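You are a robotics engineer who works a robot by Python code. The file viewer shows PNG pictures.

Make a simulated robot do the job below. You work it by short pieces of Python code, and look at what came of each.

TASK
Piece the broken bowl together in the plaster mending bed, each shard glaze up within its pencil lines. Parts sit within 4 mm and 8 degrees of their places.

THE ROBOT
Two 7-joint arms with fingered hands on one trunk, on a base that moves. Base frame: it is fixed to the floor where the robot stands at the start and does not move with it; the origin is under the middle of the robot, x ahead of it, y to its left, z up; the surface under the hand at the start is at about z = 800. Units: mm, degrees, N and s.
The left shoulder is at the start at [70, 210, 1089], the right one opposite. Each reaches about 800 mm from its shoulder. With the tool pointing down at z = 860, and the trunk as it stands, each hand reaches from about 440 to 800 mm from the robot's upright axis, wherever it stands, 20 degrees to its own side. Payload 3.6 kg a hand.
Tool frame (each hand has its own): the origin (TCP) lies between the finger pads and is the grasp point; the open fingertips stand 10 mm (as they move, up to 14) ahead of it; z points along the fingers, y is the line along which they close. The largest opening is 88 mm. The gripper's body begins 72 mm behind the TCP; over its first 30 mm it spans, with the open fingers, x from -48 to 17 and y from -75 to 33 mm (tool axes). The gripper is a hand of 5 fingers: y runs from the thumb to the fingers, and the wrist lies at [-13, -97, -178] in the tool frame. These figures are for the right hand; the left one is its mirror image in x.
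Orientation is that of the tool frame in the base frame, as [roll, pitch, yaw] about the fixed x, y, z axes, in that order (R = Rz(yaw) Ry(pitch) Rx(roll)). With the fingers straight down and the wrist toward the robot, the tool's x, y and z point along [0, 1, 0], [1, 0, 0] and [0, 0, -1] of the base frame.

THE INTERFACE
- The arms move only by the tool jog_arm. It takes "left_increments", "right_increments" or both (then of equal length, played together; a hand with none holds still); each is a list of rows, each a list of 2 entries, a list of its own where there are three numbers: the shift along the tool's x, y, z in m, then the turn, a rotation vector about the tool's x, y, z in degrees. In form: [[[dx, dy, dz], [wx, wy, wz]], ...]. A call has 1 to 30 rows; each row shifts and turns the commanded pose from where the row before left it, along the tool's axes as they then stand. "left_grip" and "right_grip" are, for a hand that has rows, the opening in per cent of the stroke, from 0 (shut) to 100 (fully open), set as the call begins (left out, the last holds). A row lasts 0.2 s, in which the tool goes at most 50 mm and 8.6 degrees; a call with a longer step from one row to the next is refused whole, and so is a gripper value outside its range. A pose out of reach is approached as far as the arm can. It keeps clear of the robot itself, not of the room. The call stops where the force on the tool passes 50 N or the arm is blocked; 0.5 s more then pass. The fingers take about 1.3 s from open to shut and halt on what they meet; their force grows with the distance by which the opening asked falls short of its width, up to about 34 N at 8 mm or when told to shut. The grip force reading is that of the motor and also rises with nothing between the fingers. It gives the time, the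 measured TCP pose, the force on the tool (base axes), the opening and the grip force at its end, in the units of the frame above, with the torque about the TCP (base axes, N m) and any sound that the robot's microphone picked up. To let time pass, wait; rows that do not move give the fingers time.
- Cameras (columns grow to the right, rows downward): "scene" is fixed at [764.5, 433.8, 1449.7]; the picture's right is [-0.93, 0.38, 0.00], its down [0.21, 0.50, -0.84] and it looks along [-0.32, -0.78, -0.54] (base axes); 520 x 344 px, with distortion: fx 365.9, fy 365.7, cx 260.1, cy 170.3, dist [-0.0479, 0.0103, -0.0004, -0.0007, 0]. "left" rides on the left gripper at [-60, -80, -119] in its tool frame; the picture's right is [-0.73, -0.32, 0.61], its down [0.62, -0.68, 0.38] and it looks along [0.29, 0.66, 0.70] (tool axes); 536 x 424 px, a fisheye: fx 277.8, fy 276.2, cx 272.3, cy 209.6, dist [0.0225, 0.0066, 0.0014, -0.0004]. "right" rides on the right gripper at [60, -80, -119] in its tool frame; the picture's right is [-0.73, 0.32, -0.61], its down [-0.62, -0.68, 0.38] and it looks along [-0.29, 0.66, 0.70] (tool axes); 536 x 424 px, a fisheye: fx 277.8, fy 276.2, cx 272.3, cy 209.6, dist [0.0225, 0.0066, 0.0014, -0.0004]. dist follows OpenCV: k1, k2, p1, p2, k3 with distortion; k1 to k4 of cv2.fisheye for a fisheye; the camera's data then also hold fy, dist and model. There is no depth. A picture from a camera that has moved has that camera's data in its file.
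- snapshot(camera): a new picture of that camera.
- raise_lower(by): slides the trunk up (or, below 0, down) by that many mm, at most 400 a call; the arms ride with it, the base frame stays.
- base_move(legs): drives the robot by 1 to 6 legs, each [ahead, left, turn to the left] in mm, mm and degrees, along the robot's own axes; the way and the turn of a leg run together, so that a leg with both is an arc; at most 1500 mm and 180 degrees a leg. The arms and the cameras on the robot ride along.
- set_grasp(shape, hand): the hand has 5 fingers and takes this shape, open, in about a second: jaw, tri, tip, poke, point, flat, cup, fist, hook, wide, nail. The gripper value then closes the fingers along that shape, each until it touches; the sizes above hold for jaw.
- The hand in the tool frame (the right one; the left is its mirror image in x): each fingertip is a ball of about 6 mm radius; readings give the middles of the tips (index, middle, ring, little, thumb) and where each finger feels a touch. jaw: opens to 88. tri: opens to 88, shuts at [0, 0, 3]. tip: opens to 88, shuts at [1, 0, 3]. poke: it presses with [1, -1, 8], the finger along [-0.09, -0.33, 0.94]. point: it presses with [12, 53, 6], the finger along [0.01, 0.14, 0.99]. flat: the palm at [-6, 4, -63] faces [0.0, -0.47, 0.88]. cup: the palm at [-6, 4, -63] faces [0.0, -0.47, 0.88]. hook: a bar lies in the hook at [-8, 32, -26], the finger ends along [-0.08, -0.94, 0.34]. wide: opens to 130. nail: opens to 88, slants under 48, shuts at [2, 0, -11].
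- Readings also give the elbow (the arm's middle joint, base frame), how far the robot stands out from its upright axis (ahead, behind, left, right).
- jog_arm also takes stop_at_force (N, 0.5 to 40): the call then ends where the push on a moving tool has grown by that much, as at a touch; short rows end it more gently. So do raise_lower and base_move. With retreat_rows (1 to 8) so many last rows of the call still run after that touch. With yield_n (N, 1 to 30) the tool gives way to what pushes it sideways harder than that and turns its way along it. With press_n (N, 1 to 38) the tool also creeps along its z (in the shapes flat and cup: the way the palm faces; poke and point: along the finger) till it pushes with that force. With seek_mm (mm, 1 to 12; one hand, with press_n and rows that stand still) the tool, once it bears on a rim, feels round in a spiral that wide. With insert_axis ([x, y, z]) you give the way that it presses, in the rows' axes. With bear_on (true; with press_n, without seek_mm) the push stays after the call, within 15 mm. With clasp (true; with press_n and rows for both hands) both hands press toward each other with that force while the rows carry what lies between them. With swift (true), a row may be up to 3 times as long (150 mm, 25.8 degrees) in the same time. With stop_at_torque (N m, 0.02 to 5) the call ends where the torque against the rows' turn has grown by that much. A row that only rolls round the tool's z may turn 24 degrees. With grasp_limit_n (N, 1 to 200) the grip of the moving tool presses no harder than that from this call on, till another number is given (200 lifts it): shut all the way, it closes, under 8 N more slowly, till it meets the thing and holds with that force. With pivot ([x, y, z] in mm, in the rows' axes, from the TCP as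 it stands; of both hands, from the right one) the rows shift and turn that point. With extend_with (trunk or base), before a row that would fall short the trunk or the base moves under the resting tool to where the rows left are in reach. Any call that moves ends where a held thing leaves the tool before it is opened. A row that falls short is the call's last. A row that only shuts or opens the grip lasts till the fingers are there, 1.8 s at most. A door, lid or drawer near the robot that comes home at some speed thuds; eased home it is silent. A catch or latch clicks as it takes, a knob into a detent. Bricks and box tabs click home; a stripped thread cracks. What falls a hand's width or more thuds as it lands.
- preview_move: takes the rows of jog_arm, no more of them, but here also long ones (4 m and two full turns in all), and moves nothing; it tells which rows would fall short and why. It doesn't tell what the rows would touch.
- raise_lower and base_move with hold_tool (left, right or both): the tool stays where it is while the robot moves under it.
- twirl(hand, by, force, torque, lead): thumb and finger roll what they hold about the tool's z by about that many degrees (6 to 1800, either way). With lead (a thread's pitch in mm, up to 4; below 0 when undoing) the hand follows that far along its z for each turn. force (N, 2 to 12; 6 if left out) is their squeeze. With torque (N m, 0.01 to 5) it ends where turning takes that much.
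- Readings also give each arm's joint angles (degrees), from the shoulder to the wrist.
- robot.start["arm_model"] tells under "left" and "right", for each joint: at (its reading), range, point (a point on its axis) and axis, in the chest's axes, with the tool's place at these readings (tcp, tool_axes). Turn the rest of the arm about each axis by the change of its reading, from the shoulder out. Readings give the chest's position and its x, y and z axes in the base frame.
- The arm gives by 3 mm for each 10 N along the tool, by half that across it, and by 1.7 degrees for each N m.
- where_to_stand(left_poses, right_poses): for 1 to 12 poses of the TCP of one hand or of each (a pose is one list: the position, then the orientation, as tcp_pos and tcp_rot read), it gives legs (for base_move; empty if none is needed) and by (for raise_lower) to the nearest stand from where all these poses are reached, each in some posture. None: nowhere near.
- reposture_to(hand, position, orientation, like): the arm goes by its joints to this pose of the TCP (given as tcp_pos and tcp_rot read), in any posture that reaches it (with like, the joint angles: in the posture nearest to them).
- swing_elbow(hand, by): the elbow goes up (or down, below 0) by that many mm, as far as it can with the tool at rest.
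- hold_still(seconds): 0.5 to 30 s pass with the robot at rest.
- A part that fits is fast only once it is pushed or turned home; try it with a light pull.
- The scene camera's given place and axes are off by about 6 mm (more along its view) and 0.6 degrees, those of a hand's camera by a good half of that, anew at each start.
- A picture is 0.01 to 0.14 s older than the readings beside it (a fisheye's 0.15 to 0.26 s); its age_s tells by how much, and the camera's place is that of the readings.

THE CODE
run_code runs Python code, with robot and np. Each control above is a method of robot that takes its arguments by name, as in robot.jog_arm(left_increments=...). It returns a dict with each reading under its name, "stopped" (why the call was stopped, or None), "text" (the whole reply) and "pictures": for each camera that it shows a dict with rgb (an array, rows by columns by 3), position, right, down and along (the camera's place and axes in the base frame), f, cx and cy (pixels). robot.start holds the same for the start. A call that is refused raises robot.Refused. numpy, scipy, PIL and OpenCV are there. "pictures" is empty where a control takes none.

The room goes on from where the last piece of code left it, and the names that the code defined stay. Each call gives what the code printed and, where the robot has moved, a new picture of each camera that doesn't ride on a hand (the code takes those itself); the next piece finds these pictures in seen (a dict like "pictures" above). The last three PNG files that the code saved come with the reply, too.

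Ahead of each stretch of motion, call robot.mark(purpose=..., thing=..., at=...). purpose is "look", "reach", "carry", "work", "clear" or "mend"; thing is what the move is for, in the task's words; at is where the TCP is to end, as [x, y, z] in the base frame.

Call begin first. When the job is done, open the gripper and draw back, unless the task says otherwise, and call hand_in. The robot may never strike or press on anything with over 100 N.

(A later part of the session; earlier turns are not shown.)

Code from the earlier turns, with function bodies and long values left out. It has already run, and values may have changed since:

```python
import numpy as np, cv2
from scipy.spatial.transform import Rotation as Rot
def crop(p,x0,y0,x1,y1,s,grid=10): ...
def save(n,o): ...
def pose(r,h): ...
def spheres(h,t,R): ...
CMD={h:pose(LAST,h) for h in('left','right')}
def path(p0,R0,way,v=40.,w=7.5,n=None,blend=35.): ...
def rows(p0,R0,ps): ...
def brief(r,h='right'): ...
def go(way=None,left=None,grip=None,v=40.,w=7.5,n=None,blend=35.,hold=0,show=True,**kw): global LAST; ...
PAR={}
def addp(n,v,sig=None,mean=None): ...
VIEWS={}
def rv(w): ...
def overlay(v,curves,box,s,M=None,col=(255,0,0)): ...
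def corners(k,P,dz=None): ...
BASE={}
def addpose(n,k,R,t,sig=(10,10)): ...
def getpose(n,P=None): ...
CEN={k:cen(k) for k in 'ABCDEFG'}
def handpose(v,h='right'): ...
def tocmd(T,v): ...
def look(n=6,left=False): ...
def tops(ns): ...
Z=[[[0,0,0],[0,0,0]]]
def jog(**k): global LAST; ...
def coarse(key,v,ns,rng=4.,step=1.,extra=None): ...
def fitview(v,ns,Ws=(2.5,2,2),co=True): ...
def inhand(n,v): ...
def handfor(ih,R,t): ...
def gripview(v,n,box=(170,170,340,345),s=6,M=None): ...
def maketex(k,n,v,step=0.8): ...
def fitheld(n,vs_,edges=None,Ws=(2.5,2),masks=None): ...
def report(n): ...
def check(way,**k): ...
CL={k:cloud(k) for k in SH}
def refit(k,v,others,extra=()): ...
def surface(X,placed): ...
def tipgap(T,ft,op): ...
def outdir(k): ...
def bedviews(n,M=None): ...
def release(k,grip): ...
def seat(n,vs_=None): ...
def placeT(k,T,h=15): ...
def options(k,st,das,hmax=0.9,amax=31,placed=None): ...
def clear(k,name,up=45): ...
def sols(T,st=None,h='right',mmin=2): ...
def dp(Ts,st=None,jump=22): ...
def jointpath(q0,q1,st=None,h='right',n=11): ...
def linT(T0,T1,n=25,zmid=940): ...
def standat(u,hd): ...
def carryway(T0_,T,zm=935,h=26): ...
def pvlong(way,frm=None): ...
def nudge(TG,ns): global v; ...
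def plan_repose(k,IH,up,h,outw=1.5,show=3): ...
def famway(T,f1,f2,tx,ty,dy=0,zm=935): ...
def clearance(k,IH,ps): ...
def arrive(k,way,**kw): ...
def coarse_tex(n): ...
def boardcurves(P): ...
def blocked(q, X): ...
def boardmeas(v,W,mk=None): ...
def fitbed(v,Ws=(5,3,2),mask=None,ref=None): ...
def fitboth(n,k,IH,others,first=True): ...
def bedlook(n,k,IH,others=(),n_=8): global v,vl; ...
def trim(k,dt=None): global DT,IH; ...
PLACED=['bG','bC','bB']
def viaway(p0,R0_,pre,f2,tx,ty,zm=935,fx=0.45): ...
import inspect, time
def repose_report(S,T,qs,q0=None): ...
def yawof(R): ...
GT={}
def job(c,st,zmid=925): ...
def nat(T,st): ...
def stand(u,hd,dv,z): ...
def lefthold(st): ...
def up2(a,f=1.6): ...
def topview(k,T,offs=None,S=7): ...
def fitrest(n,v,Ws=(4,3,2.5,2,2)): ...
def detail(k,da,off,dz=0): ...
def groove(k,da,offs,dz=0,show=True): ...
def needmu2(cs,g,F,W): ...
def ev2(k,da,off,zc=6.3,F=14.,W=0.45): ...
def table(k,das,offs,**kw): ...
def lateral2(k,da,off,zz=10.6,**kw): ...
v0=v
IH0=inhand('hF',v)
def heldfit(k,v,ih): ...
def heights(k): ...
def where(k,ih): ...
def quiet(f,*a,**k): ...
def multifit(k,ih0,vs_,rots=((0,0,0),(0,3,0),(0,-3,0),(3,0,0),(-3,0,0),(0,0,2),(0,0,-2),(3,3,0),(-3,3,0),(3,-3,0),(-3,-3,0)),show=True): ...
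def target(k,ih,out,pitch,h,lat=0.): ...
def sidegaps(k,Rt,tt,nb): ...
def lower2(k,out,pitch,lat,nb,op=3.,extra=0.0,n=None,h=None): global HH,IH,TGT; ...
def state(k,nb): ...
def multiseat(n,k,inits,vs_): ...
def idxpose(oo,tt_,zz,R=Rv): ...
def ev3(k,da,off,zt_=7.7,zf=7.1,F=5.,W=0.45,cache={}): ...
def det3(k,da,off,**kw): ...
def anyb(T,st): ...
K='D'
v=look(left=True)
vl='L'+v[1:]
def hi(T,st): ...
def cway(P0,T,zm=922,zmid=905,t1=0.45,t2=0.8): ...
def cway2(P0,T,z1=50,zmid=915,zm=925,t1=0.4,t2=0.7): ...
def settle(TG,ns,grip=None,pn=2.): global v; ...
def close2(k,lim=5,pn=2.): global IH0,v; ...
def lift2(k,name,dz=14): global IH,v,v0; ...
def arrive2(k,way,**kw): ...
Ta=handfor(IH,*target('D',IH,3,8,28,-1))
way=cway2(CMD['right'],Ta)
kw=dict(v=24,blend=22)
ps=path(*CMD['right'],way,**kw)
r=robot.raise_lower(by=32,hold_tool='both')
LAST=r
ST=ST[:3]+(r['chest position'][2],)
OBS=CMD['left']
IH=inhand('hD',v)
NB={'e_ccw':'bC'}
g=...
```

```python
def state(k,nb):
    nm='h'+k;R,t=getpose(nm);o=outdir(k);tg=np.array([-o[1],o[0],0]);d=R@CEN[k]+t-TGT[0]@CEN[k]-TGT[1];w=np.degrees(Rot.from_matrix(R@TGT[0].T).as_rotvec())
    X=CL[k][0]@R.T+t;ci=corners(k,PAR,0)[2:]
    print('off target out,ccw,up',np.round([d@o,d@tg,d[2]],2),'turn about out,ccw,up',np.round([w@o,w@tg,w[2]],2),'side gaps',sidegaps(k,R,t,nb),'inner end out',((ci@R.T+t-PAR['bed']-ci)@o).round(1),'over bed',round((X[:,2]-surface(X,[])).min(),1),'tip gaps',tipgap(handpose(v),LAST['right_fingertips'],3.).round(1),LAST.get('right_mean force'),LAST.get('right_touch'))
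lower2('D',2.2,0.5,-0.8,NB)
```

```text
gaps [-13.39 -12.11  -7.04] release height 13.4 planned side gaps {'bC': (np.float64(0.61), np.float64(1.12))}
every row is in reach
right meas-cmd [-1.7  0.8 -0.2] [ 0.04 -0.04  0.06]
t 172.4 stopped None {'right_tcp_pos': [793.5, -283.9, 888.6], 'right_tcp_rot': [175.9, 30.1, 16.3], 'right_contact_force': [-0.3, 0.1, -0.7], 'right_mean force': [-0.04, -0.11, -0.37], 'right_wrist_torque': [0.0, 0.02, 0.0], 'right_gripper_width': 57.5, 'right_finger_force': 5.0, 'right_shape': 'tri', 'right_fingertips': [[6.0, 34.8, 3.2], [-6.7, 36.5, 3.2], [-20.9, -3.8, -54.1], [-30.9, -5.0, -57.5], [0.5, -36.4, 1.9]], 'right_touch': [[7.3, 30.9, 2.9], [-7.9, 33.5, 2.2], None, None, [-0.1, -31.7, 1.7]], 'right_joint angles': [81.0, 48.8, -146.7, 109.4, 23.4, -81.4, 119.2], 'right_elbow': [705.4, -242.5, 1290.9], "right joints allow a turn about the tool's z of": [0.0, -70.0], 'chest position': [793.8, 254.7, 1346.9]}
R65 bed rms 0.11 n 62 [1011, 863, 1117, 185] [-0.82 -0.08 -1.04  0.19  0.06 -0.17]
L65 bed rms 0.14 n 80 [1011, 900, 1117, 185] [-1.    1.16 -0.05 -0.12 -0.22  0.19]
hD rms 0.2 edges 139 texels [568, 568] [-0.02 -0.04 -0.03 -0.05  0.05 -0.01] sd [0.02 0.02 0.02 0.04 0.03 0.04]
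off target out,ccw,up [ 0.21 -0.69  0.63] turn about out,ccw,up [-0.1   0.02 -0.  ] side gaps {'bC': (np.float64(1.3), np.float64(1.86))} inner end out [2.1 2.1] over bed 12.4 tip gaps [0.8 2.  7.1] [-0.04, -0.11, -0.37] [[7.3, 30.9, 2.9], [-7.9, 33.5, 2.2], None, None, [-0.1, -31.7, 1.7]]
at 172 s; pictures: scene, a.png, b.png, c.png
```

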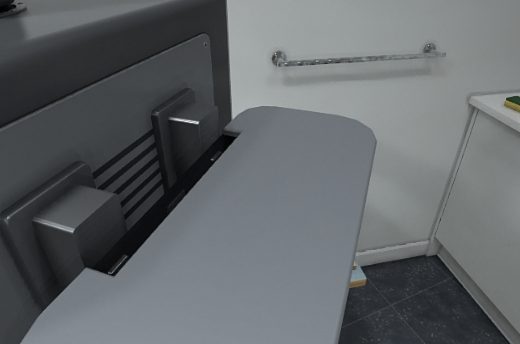

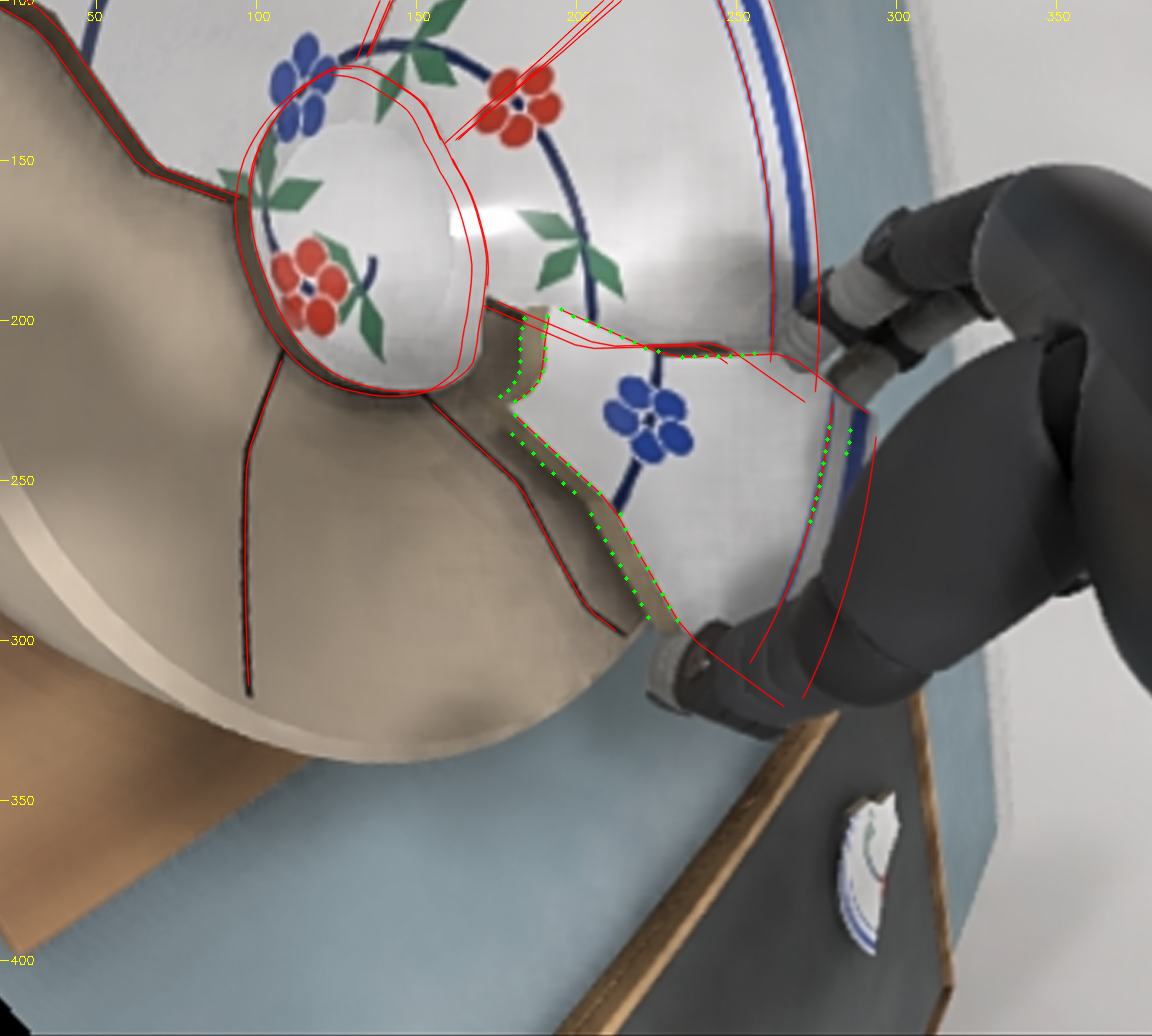

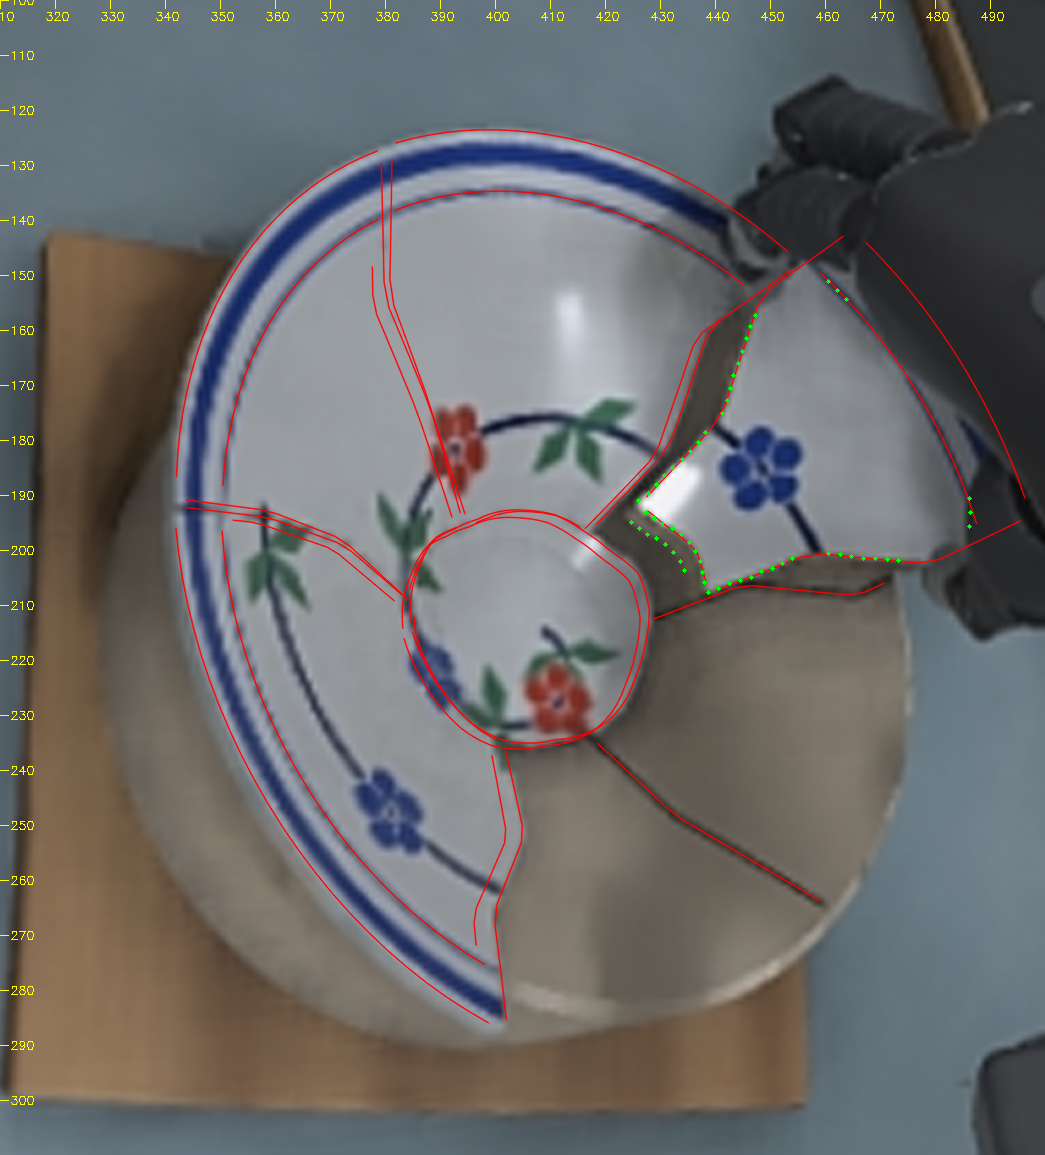

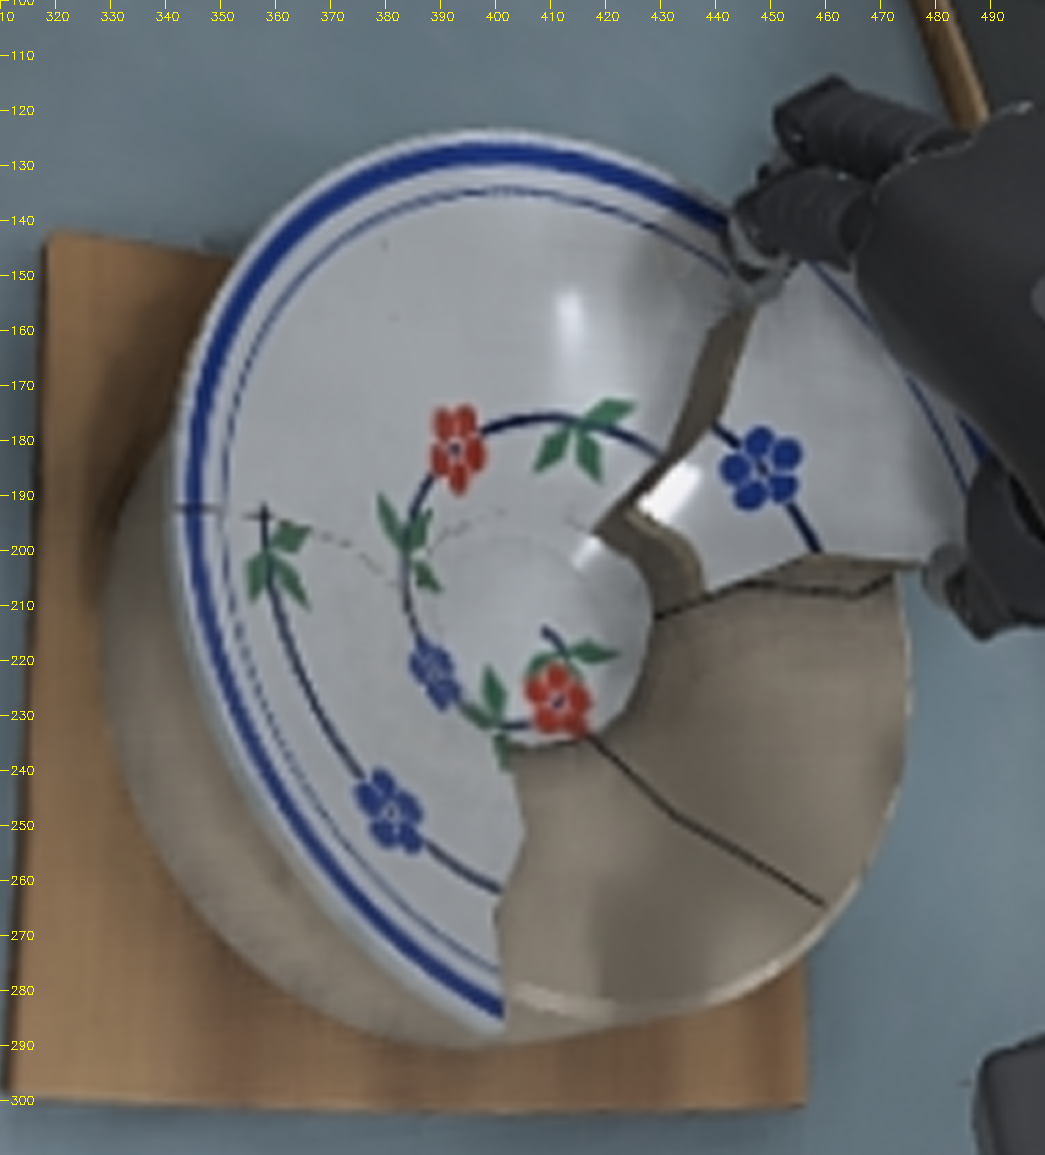

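```python
def trim2(k,nb,d):
    global IH
    nm='h'+k;IH=inhand(nm,v);o=outdir(k);tg=np.array([-o[1],o[0],0]);p0,R0_=CMD['right']
    go([(p0+d[0]*o+d[1]*tg+[0,0,d[2]],R0_)],n=1,hold=2,show=False)
    MB_=bedlook(nm,k,IH,PLACED);M=fitheld(nm,[v,vl]);state(k,nb);return sidegaps(k,*getpose(nm),nb)
def release2(k,grip,nb):
    jog(right_increments=Z*2,right_grip=float(grip));n='b'+k;o=outdir(k)
    addpose(n,k,np.eye(3),PAR['bed']+0.5*o+[0,0,0.3],(4,6));MB_=bedlook(n,k,None,PLACED);M=seat(n);bedviews(n,M)
    R,t=getpose(n);Cn=corners(k,PAR);print('corners off (out,ccw,up)',((Cn@R.T+t-PAR['bed']-Cn)@np.c_[o,[-o[1],o[0],0],[0,0,1]]).round(1).tolist(),sidegaps(k,R,t,nb))
sg=trim2('D',NB,(-0.2,0.7,-0.8))
if 0.3<sg['bC'][0]<1.1:
    robot.mark(purpose='clear',thing='narrow wall shard',at=[float(a) for a in CMD['right'][0]+[0,0,45]])
    release2('D',82,NB)
```

```text
R66 bed rms 0.09 n 65 [1011, 847, 1117, 185] [ 0.04 -1.   -0.12 -0.07  0.04  0.13]
L66 bed rms 0.13 n 78 [1011, 897, 1117, 185] [-1.04  1.14  0.01 -0.12 -0.23  0.21]
hD rms 0.21 edges 146 texels [568, 568] [-0.01 -0.03 -0.03 -0.02 -0.04  0.01] sd [0.02 0.02 0.01 0.07 0.06 0.03]
off target out,ccw,up [-0.92 -0.3  -0.13] turn about out,ccw,up [0.07 0.02 0.14] side gaps {'bC': (np.float64(0.88), np.float64(1.19))} inner end out [1. 1.] over bed 12.2 tip gaps [0.7 1.2 6.1] [-0.12, -0.3, -0.25] [[6.9, 31.1, 2.8], [-7.6, 33.3, 3.3], None, None, [0.1, -32.3, 2.7]]
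t 174.9 stopped None {'right_tcp_pos': [796.4, -284.8, 889.5], 'right_tcp_rot': [175.9, 30.1, 16.4], 'right_contact_force': [0.9, 0.5, 0.8], 'right_mean force': [0.19, 0.21, 0.03], 'right_wrist_torque': [-0.03, -0.01, 0.01], 'right_gripper_width': 70.3, 'right_finger_force': 0.1, 'right_shape': 'tri', 'right_fingertips': [[7.1, 41.3, 4.3], [-7.1, 41.2, 2.9], [-21.3, -6.3, -47.2], [-30.9, -7.4, -51.7], [0.2, -42.9, 2.1]], 'right_touch': [[11.3, 47.4, 8.8], None, None, None, None], 'right_joint angles': [80.9, 48.7, -146.5, 109.3, 23.4, -81.5, 119.2], 'right_elbow': [709.6, -246.4, 1289.5], "right joints allow a turn about the tool's z of": [0.0, -70.0], 'chest position': [793.8, 255.2, 1347.0]}
R67 bed rms 0.09 n 41 [1011, 919, 1117, 185] [ 0.16 -1.2  -0.24 -0.07  0.03  0.14]
L67 bed rms 0.13 n 74 [1011, 919, 1117, 185] [-1.03  0.85 -0.18 -0.08 -0.23  0.22]
bD rms 0.27 edges 179 texels [568, 568] [ 0.43  0.77 -0.84  0.11  0.46 -0.58] sd [0.02 0.02 0.02 0.05 0.04 0.03]
bD |d| 0.8 up-slope,ccw,normal [-0.44 -0.56 -0.36] roll,pitch,spin [-0.54 -0.38 -0.35]
corners off (out,ccw,up) [[0.0, -0.7, -0.5], [-0.7, -0.7, -0.2], [0.0, -0.3, -0.8], [-0.2, -0.3, -0.7]] {'bC': (np.float64(0.07), np.float64(0.38))}
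at 175 s; pictures: scene, a.png, b.png, c.png
```

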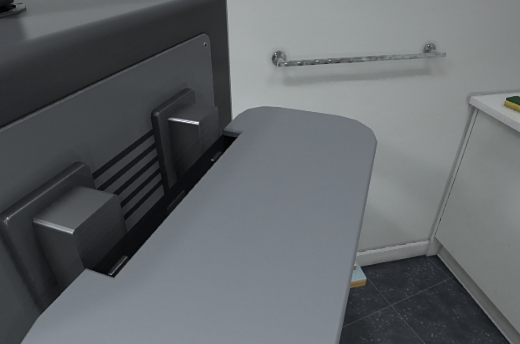

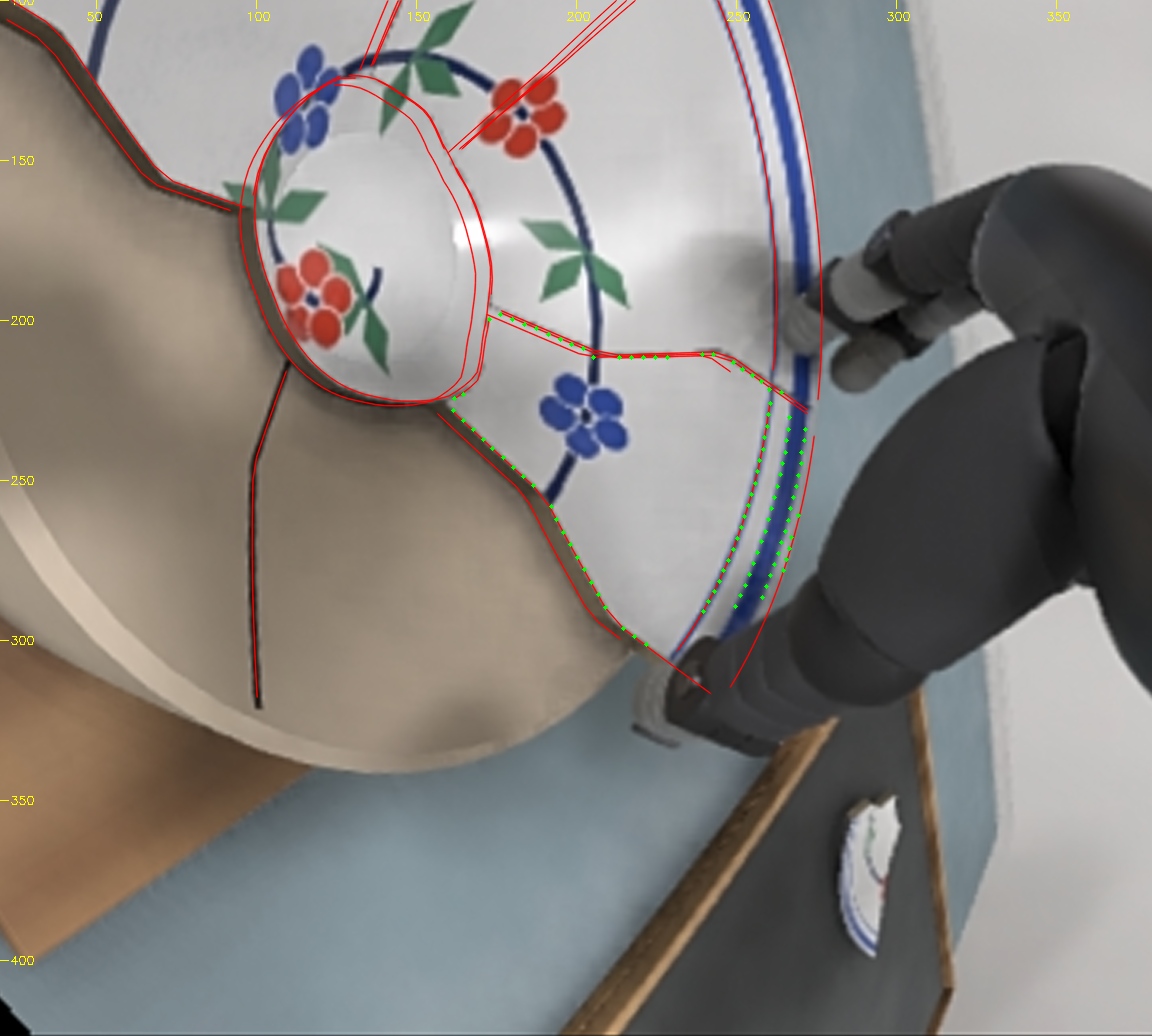

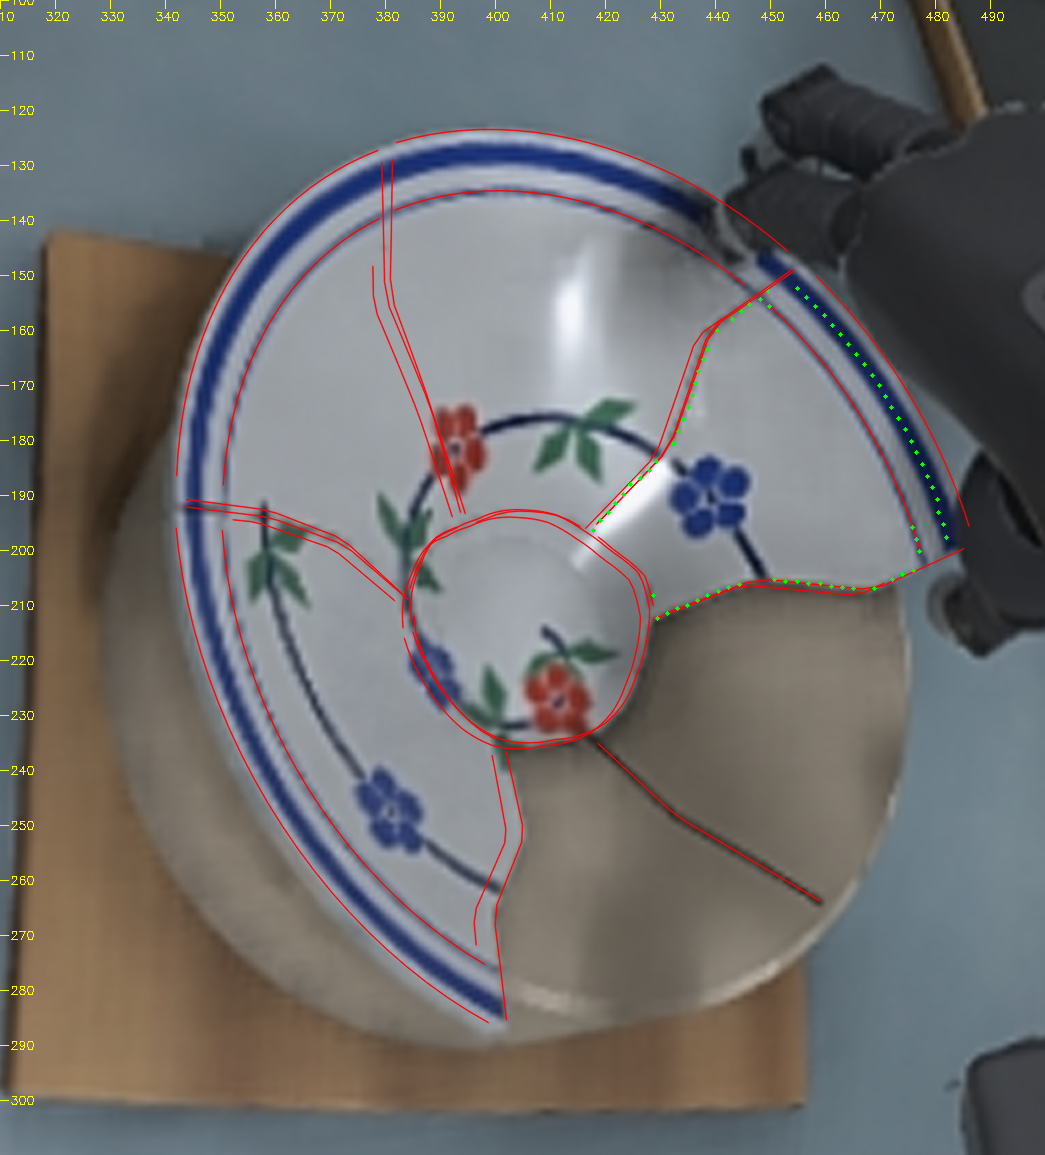

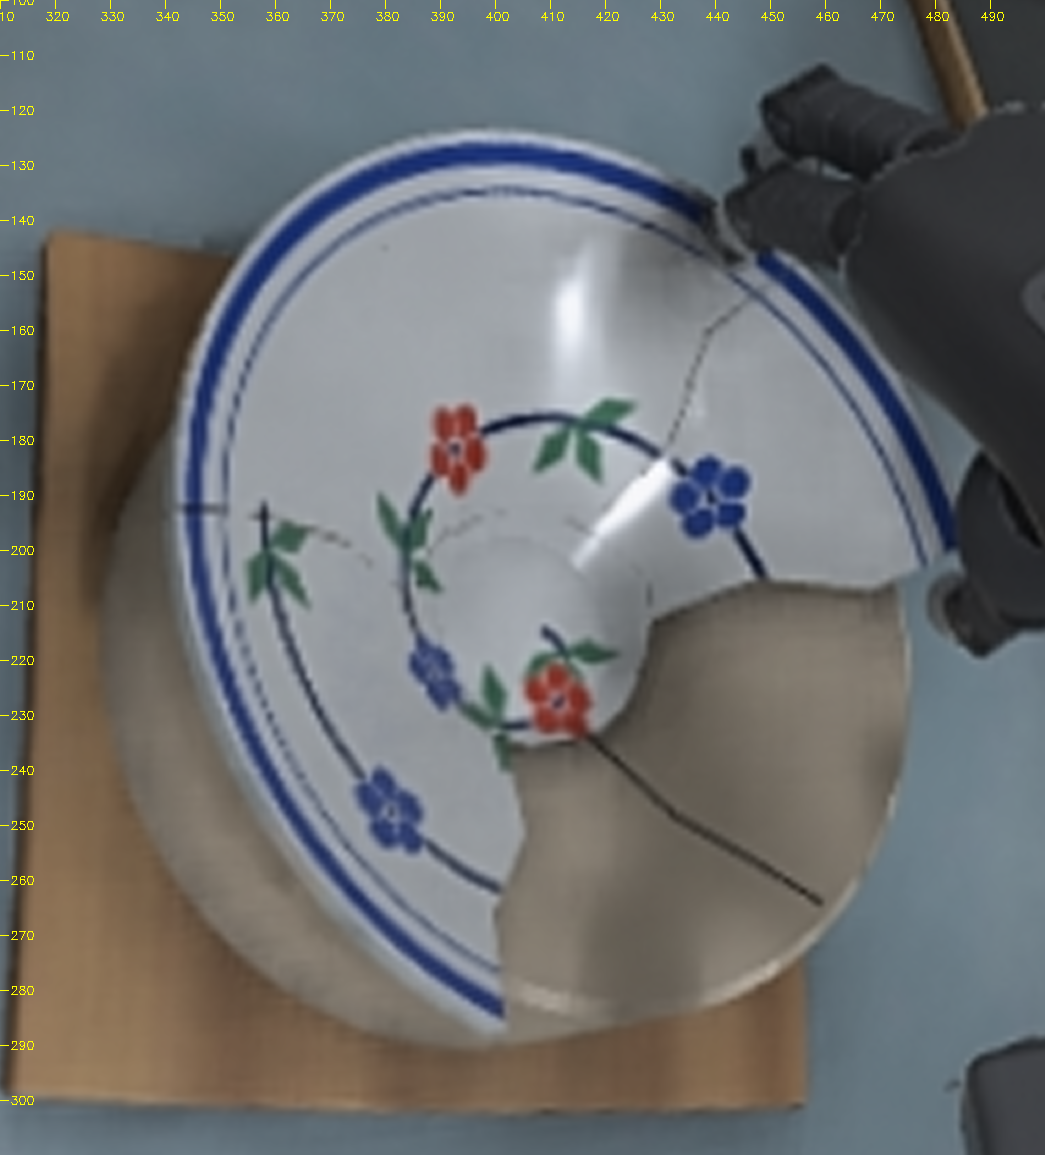

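```python
PLACED.append('bD');K='A'
p0,R0_=CMD['right'];o=outdir('D');tg=np.array([-o[1],o[0],0]);nrm=np.r_[-0.3*o[:2],0.95]
wayc=[(p0+nrm*13,rv(tg*4)@R0_),(p0+nrm*13+[0,0,27],rv(tg*14)@R0_)]
TG,info=lateral2('A',266,6,10.6,zc=7.3,F=5.);pre=(TG[0]+[0,0,28],TG[1]);R,t=getpose('tA');ihA=(TG[1].T@R,TG[1].T@(t-TG[0]))
way2=viaway(*wayc[-1],pre,0.5,0,0,zm=925);way2=[way2[0],(pre[0]+[15,-5,22],pre[1]),pre]
Ta=handfor(ihA,*target('A',ihA,2,0,28));Tb=handfor(ihA,*target('A',ihA,2,0,12));L=(TG[0]+[0,0,14],TG[1])
pvlong(wayc);pvlong(wayc+way2+[TG]);pvlong(wayc+way2+[TG,L]+cway2(L,Ta,zmid=905,t1=0.5,t2=0.9)+[Tb])
GT['A']=(TG,Tb)
for a in (job('A',ST) or [])[:40:6]:print(a)
Q,m,E=sols(TG);print([(q.round().astype(int).tolist(),round(mm)) for q,mm in zip(Q,m) if q[2]<-100][::3])
```

```text
every row is in reach
every row is in reach
right hand would fall short: row 9, 10, 11, 12 (row 9: joint 1, 7 at its end (1 is at the shoulder); short by 87.0 mm and 22.0 degrees; another posture of the arm reaches the last pose; with extend_with the robot looks for a place from which the rows are in reach)
(np.float64(8.7), array([  10.,   80., -116.,   82.,   74.,   52.,  -10.]), array([  71.,   44., -136.,   56.,  -25.,   72.,   74.]), array([ 499., -163., 1275.]), array([ 726., -235., 1257.]))
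(np.float64(8.7), array([  -4.,   81., -100.,   82.,   71.,   49.,   -9.]), array([  71.,   44., -136.,   56.,  -25.,   72.,   74.]), array([ 491., -157., 1278.]), array([ 726., -235., 1257.]))
(np.float64(8.7), array([-17.,  81., -84.,  82.,  68.,  47.,  -8.]), array([  71.,   44., -136.,   56.,  -25.,   72.,   74.]), array([ 484., -150., 1280.]), array([ 726., -235., 1257.]))
(np.float64(8.7), array([-34.,  80., -64.,  82.,  64.,  45.,  -6.]), array([  71.,   44., -136.,   56.,  -25.,   72.,   74.]), array([ 475., -141., 1283.]), array([ 726., -235., 1257.]))
(np.float64(8.7), array([-53.,  78., -40.,  82.,  56.,  40.,  -3.]), array([  71.,   44., -136.,   56.,  -25.,   72.,   74.]), array([ 461., -125., 1285.]), array([ 726., -235., 1257.]))
(np.float64(3.4), array([ -50.,   18.,   44.,   82.,   94.,  -61., -102.]), array([  71.,   44., -136.,   56.,  155.,  -72., -106.]), array([ 472.,  112., 1153.]), array([ 726., -235., 1257.]))
(np.float64(3.4), array([-53.,  21.,  40.,  82., -81.,  57.,  78.]), array([  71.,   44., -136.,   56.,  -25.,   72.,   74.]), array([ 459.,  104., 1167.]), array([ 726., -235., 1257.]))
[([32, 77, -144, 82, -98, -57, 169], 3), ([23, 79, -132, 82, -102, -54, 169], 3), ([13, 80, -120, 82, -105, -52, 170], 2), ([26, 78, -136, 82, 79, 55, -11], 11), ([16, 80, -124, 82, 76, 53, -10], 23), ([6, 81, -112, 82, 73, 51, -10], 30)]
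at 175 s; pictures: scene
```

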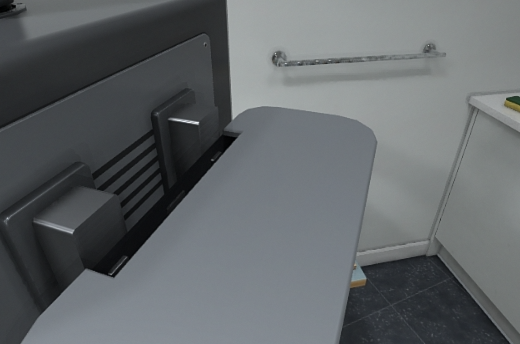

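```python
sl=spheres('left',*OBS)
for up0,h in((0,45),(15,60),(15,80)):
    print(up0,h);repose_report((wayc[-1][0]+[0,0,up0],wayc[-1][1]),(TG[0]+[0,0,h],TG[1]),[(26,78,-136,82,79,55,-11),(6,81,-112,82,73,51,-10)])
```

```text
0 45
q0 [  87.   64. -144.  118.   15.  -72.  117.] q [  32.   89. -136.   92.   71.   49.  -11.] clearance [ 30. -25. -37. -43. -59. -64. -61. -52. -37. -16.  13.] min -64 tilt 38 left 123
[[799.0, -284.0, 927.0], [725.0, -198.0, 853.0], [668.0, -123.0, 823.0], [627.0, -85.0, 819.0], [583.0, -94.0, 830.0], [522.0, -144.0, 862.0]]
q0 [  87.   64. -144.  118.   15.  -72.  117.] q [   8.   90. -112.   92.   71.   49.  -11.] clearance [ 30. -29. -44. -50. -66. -70. -66. -56. -40. -17.  13.] min -70 tilt 39 left 123
[[799.0, -284.0, 927.0], [731.0, -186.0, 847.0], [677.0, -106.0, 817.0], [633.0, -69.0, 814.0], [585.0, -84.0, 827.0], [522.0, -144.0, 862.0]]
15 60
q0 [  89.   66. -144.  120.   16.  -73.  115.] q [  25.   93. -128.   95.   69.   48.  -11.] clearance [ 45. -11. -53. -31. -47. -53. -50. -40. -24.  -2.  28.] min -53 tilt 37 left 129
[[799.0, -284.0, 942.0], [731.0, -196.0, 865.0], [676.0, -122.0, 834.0], [632.0, -84.0, 830.0], [585.0, -94.0, 842.0], [522.0, -144.0, 877.0]]
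q0 [  89.   66. -144.  120.   16.  -73.  115.] q [   8.   93. -112.   95.   70.   49.  -11.] clearance [ 45. -14. -58. -37. -52. -57. -53. -43. -26.  -3.  28.] min -58 tilt 38 left 129
[[799.0, -284.0, 942.0], [734.0, -187.0, 861.0], [680.0, -108.0, 830.0], [635.0, -72.0, 827.0], [586.0, -86.0, 840.0], [522.0, -144.0, 877.0]]
15 80
q0 [  89.   66. -144.  120.   16.  -73.  115.] q [  28.   98. -128.   99.   65.   45.   -9.] clearance [ 45.  -9. -49. -25. -40. -44. -39. -27.  -9.  16.  48.] min -49 tilt 36 left 129
[[799.0, -284.0, 942.0], [730.0, -198.0, 868.0], [675.0, -125.0, 840.0], [630.0, -88.0, 840.0], [583.0, -96.0, 857.0], [522.0, -144.0, 897.0]]
q0 [  89.   66. -144.  120.   16.  -73.  115.] q [   9.   96. -112.   99.   68.   48.  -11.] clearance [ 45. -13. -56. -33. -46. -49. -43. -30. -11.  15.  48.] min -56 tilt 38 left 129
[[799.0, -284.0, 942.0], [732.0, -186.0, 863.0], [678.0, -106.0, 836.0], [632.0, -70.0, 837.0], [583.0, -85.0, 856.0], [522.0, -144.0, 897.0]]
at 175 s; pictures: none, as the robot has not moved
```

```python
def pvq(way):return robot.preview_move(right_increments=rows(*CMD['right'],way))['text'].split('\n')[0]
tail=[TG,L]+cway2(L,Ta,zmid=905,t1=0.5,t2=0.9)+[Tb];good=[];t=time.time()
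for f2 in(0.4,0.7):
  for tx in(-30,-15,0,15,30):
    row=[]
    for ty in(-30,-15,0,15,30):
        w=viaway(*wayc[-1],pre,f2,tx,ty,zm=925,fx=0.55);w=[w[0],(pre[0]+[15,-5,22],pre[1]),pre];s=pvq(wayc+w+tail)
        row.append('ok ' if s.startswith('every') else s.split('row ')[1].split(',')[0].split(' ')[0].ljust(3))
        if s.startswith('every'):good.append((f2,tx,ty))
    print(f2,tx,row)
print(good,time.time()-t)
```

```text
0.4 -30 ['9  ', '9  ', '9  ', '3  ', '3  ']
0.4 -15 ['9  ', '9  ', '9  ', '9  ', '3  ']
0.4 0 ['3  ', '9  ', '9  ', '9  ', '9  ']
0.4 15 ['3  ', '4  ', '4  ', '4  ', '4  ']
0.4 30 ['ok ', 'ok ', 'ok ', 'ok ', 'ok ']
0.7 -30 ['9  ', '9  ', '9  ', '9  ', '9  ']
0.7 -15 ['9  ', '9  ', '9  ', '9  ', '9  ']
0.7 0 ['3  ', '9  ', '9  ', '4  ', '4  ']
0.7 15 ['3  ', 'ok ', 'ok ', 'ok ', 'ok ']
0.7 30 ['3  ', 'ok ', '4  ', '4  ', 'ok ']
[(0.4, 30, -30), (0.4, 30, -15), (0.4, 30, 0), (0.4, 30, 15), (0.4, 30, 30), (0.7, 15, -15), (0.7, 15, 0), (0.7, 15, 15), (0.7, 15, 30), (0.7, 30, -15), (0.7, 30, 30)] 17.360361099243164
at 175 s; pictures: scene
```

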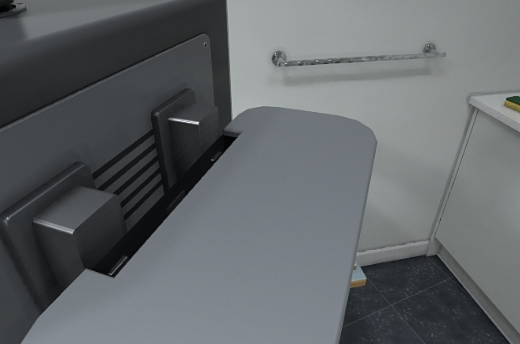

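```python
robot.mark(purpose='clear',thing='narrow wall shard',at=[float(a) for a in wayc[-1][0]])
r=go(wayc,v=22,blend=8)
def tryways(cands,tail,**kw):
    for w in cands:
        ps=path(*CMD['right'],w,**kw)
        if len(ps)+len(tail)>30:print('too long',len(ps));continue
        s=pvq(ps+tail)
        if s.startswith('every'):return w,ps
        print(s[:90])
    return None,None
def handclear(ps):
    g=[]
    for p,R in ps:
        s=spheres('right',p,R);W=s[:,:3]-s[:,3:]*[0,0,1];near=np.hypot(*(W[:,:2]-PAR['bed'][:2]).T)<90+s[:,3];g.append((W[:,2]-np.where(near,884,820)).min())
    return np.round(g)
cands=[]
for f2,tx,ty in((0.7,16,5),(0.7,18,10),(0.7,20,0),(0.6,22,5),(0.4,30,0)):
    w=viaway(*CMD['right'],pre,f2,tx,ty,zm=925,fx=0.55);cands.append([w[0],(pre[0]+[15,-5,22],pre[1]),pre])
w,ps=tryways(cands,tail)
if w is not None and not r['stopped']:
    g=handclear(ps);print(g)
    if g.min()>8:
        robot.mark(purpose='reach',thing='wall shard with the red flower',at=[float(a) for a in TG[0]])
        r=go(w,grip=92,hold=1)
        v=look();M=fitview(v,['tA']);save('a.png',up2(VIEWS[v]['rgb'],2))
```

```text
right meas-cmd [-1.3 -1.2  0.3] [ 0.17  0.36 -0.14]
t 176.3 stopped None {'right_tcp_pos': [798.0, -285.0, 927.7], 'right_tcp_rot': [177.5, 16.5, 16.7], 'right_contact_force': [0.7, -0.1, -0.2], 'right_wrist_torque': [-0.01, -0.01, -0.02], 'right_gripper_width': 70.2, 'right_finger_force': 0.2, 'right_shape': 'tri', 'right_fingertips': [[7.1, 41.3, 4.3], [-7.1, 41.2, 2.9], [-21.3, -6.3, -47.2], [-30.9, -7.4, -51.7], [0.2, -42.9, 2.1]], 'right_joint angles': [82.0, 67.1, -137.3, 118.8, 14.3, -74.0, 113.2], 'right_elbow': [611.4, -236.2, 1311.5], "right joints allow a turn about the tool's z of": [10.0, -60.0], 'chest position': [792.9, 254.8, 1352.4]}
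[32. 29. 26. 84. 81. 77. 70. 61. 49. 35. 18.  8.]
at 176 s; pictures: scene
```

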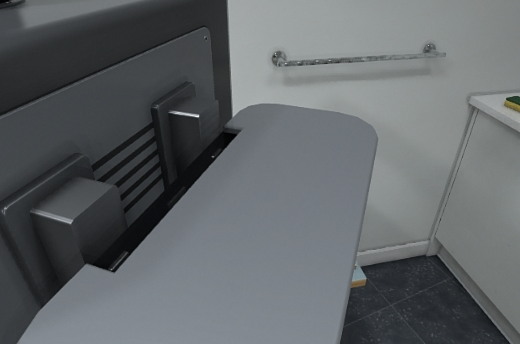

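```python
robot.mark(purpose='reach',thing='wall shard with the red flower',at=[float(a) for a in TG[0]])
r=go(w,grip=92,hold=1)
v=look();M=fitview(v,['tA']);save('a.png',overlay(v,tops(['tA']),(100,130,360,400),3.8,M))
```

```text
right meas-cmd [2.8 1.6 2.5] [ 0.05  0.19 -0.1 ]
t 179.5 stopped None {'right_tcp_pos': [525.2, -142.0, 847.6], 'right_tcp_rot': [179.9, 0.0, 74.3], 'right_contact_force': [-0.3, 0.1, 0.5], 'right_wrist_torque': [-0.01, 0.0, 0.0], 'right_gripper_width': 78.8, 'right_finger_force': 0.1, 'right_shape': 'tri', 'right_fingertips': [[7.3, 47.1, 2.8], [-7.6, 45.7, 2.4], [-21.3, -6.3, -47.2], [-30.9, -7.4, -51.7], [-0.6, -47.2, 1.8]], 'right_joint angles': [40.6, 85.6, -147.8, 90.4, 75.7, 52.2, -13.2], 'right_elbow': [498.6, -169.3, 1306.1], "right joints allow a turn about the tool's z of": [100.0, -220.0], 'chest position': [792.7, 254.8, 1352.4]}
R68 rms 0.34 n 130 [-0.77  0.84  0.09  0.05  0.08  0.03]
at 180 s; pictures: scene, a.png
```

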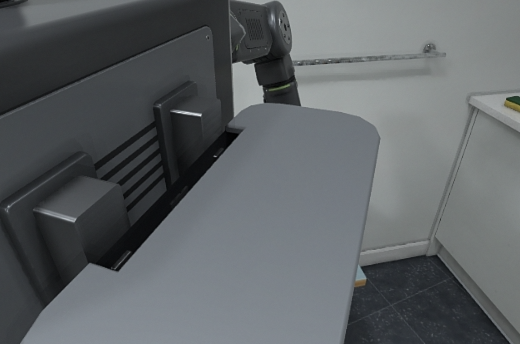

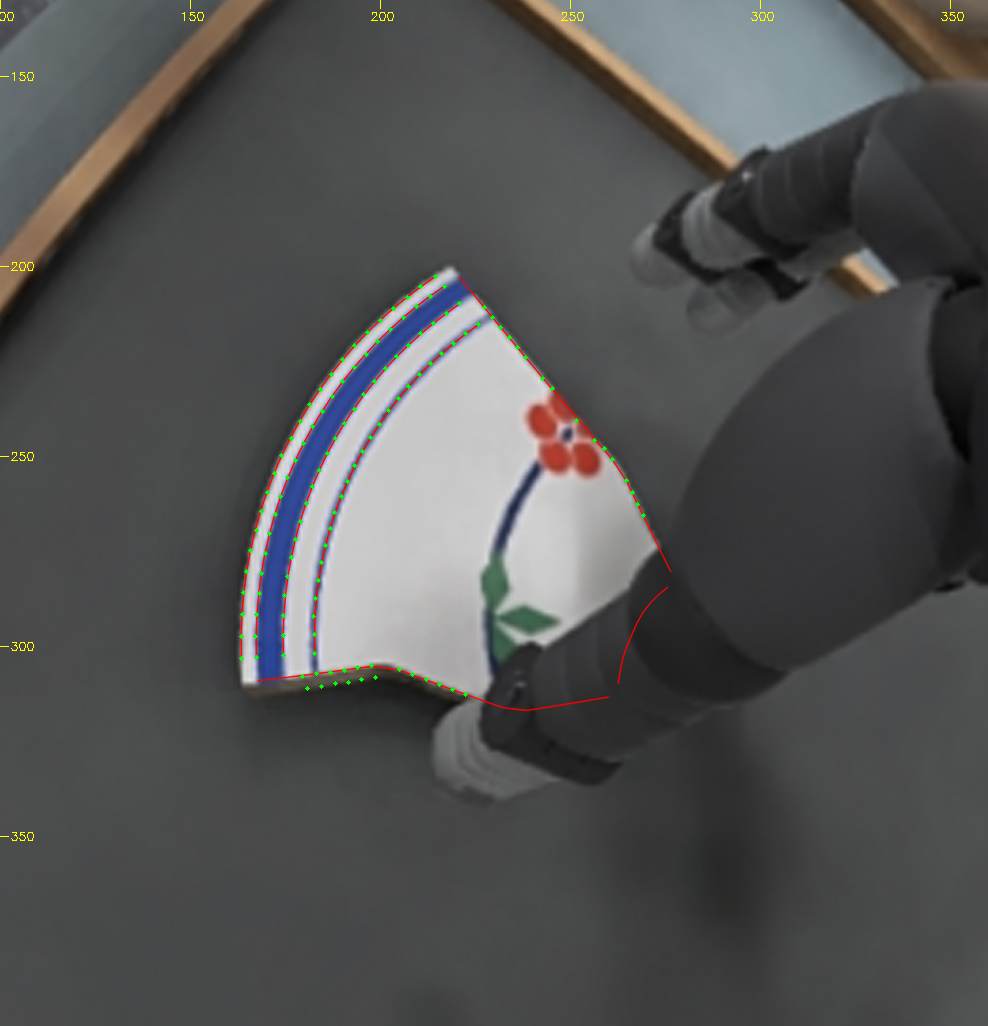

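```python
refit('A',v,[]);maketex('A','tA',v)
TG,info=lateral2('A',266,6.5,11.0,zc=7.3,F=5.);print(info)
c=tocmd(TG,v);go([c],v=10,hold=1,grip=86)
pv=v;v=look();PAR['v_'+v]=PAR['v_'+pv].copy();M=fitview(v,['tA'],co=False,Ws=(4,3,2,2));a=handpose(v);err=TG[1].T@(a[0]-TG[0]);print('hand-target',err,np.degrees(Rot.from_matrix(a[1]@TG[1].T).as_rotvec()),'z',a[0][2]-PAR['zt'])
save('a.png',gripview(v,'tA',(140,160,340,380),4.5,M));save('b.png',topview('A',handpose(v)))
```

```text
refit tA 0.3 [ 0.99 -0.97 -0.26 -0.15 -0.73  0.17] [-0.25  0.24  0.34  0.01  0.01 -0.  ]
{'ang': array([14., 19., 18.]), 'wd': np.float64(60.4), 'h': array([0.61, 0.35, 0.39]), 'r': array([62.9, 67.4, 55.1]), 'y': array([-36.2,  36.2,  32.9])}
right meas-cmd [0.3 0.2 3.7] [ 0.11  0.25 -0.29]
t 180.9 stopped None {'right_tcp_pos': [521.9, -144.8, 817.7], 'right_tcp_rot': [179.8, -0.1, 74.2], 'right_contact_force': [0.4, 0.2, -0.5], 'right_wrist_torque': [0.02, -0.01, 0.02], 'right_gripper_width': 75.4, 'right_finger_force': 0.1, 'right_shape': 'tri', 'right_fingertips': [[7.1, 43.4, 2.6], [-7.2, 42.6, 3.2], [-22.0, -6.2, -46.1], [-30.9, -7.4, -51.7], [-0.6, -45.2, 3.3]], 'right_joint angles': [28.1, 78.1, -139.1, 82.7, 79.9, 55.9, -11.8], 'right_elbow': [516.8, -174.8, 1272.7], "right joints allow a turn about the tool's z of": [100.0, -220.0], 'chest position': [793.6, 254.1, 1353.3]}
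R69 rms 0.37 n 121 [-0.45 -0.77  1.91 -0.06 -0.02  0.02]
hand-target [-0.36 -0.52 -1.26] [ 0.06  0.15 -0.15] z [12.26]
at 181 s; pictures: scene, a.png, b.png
```

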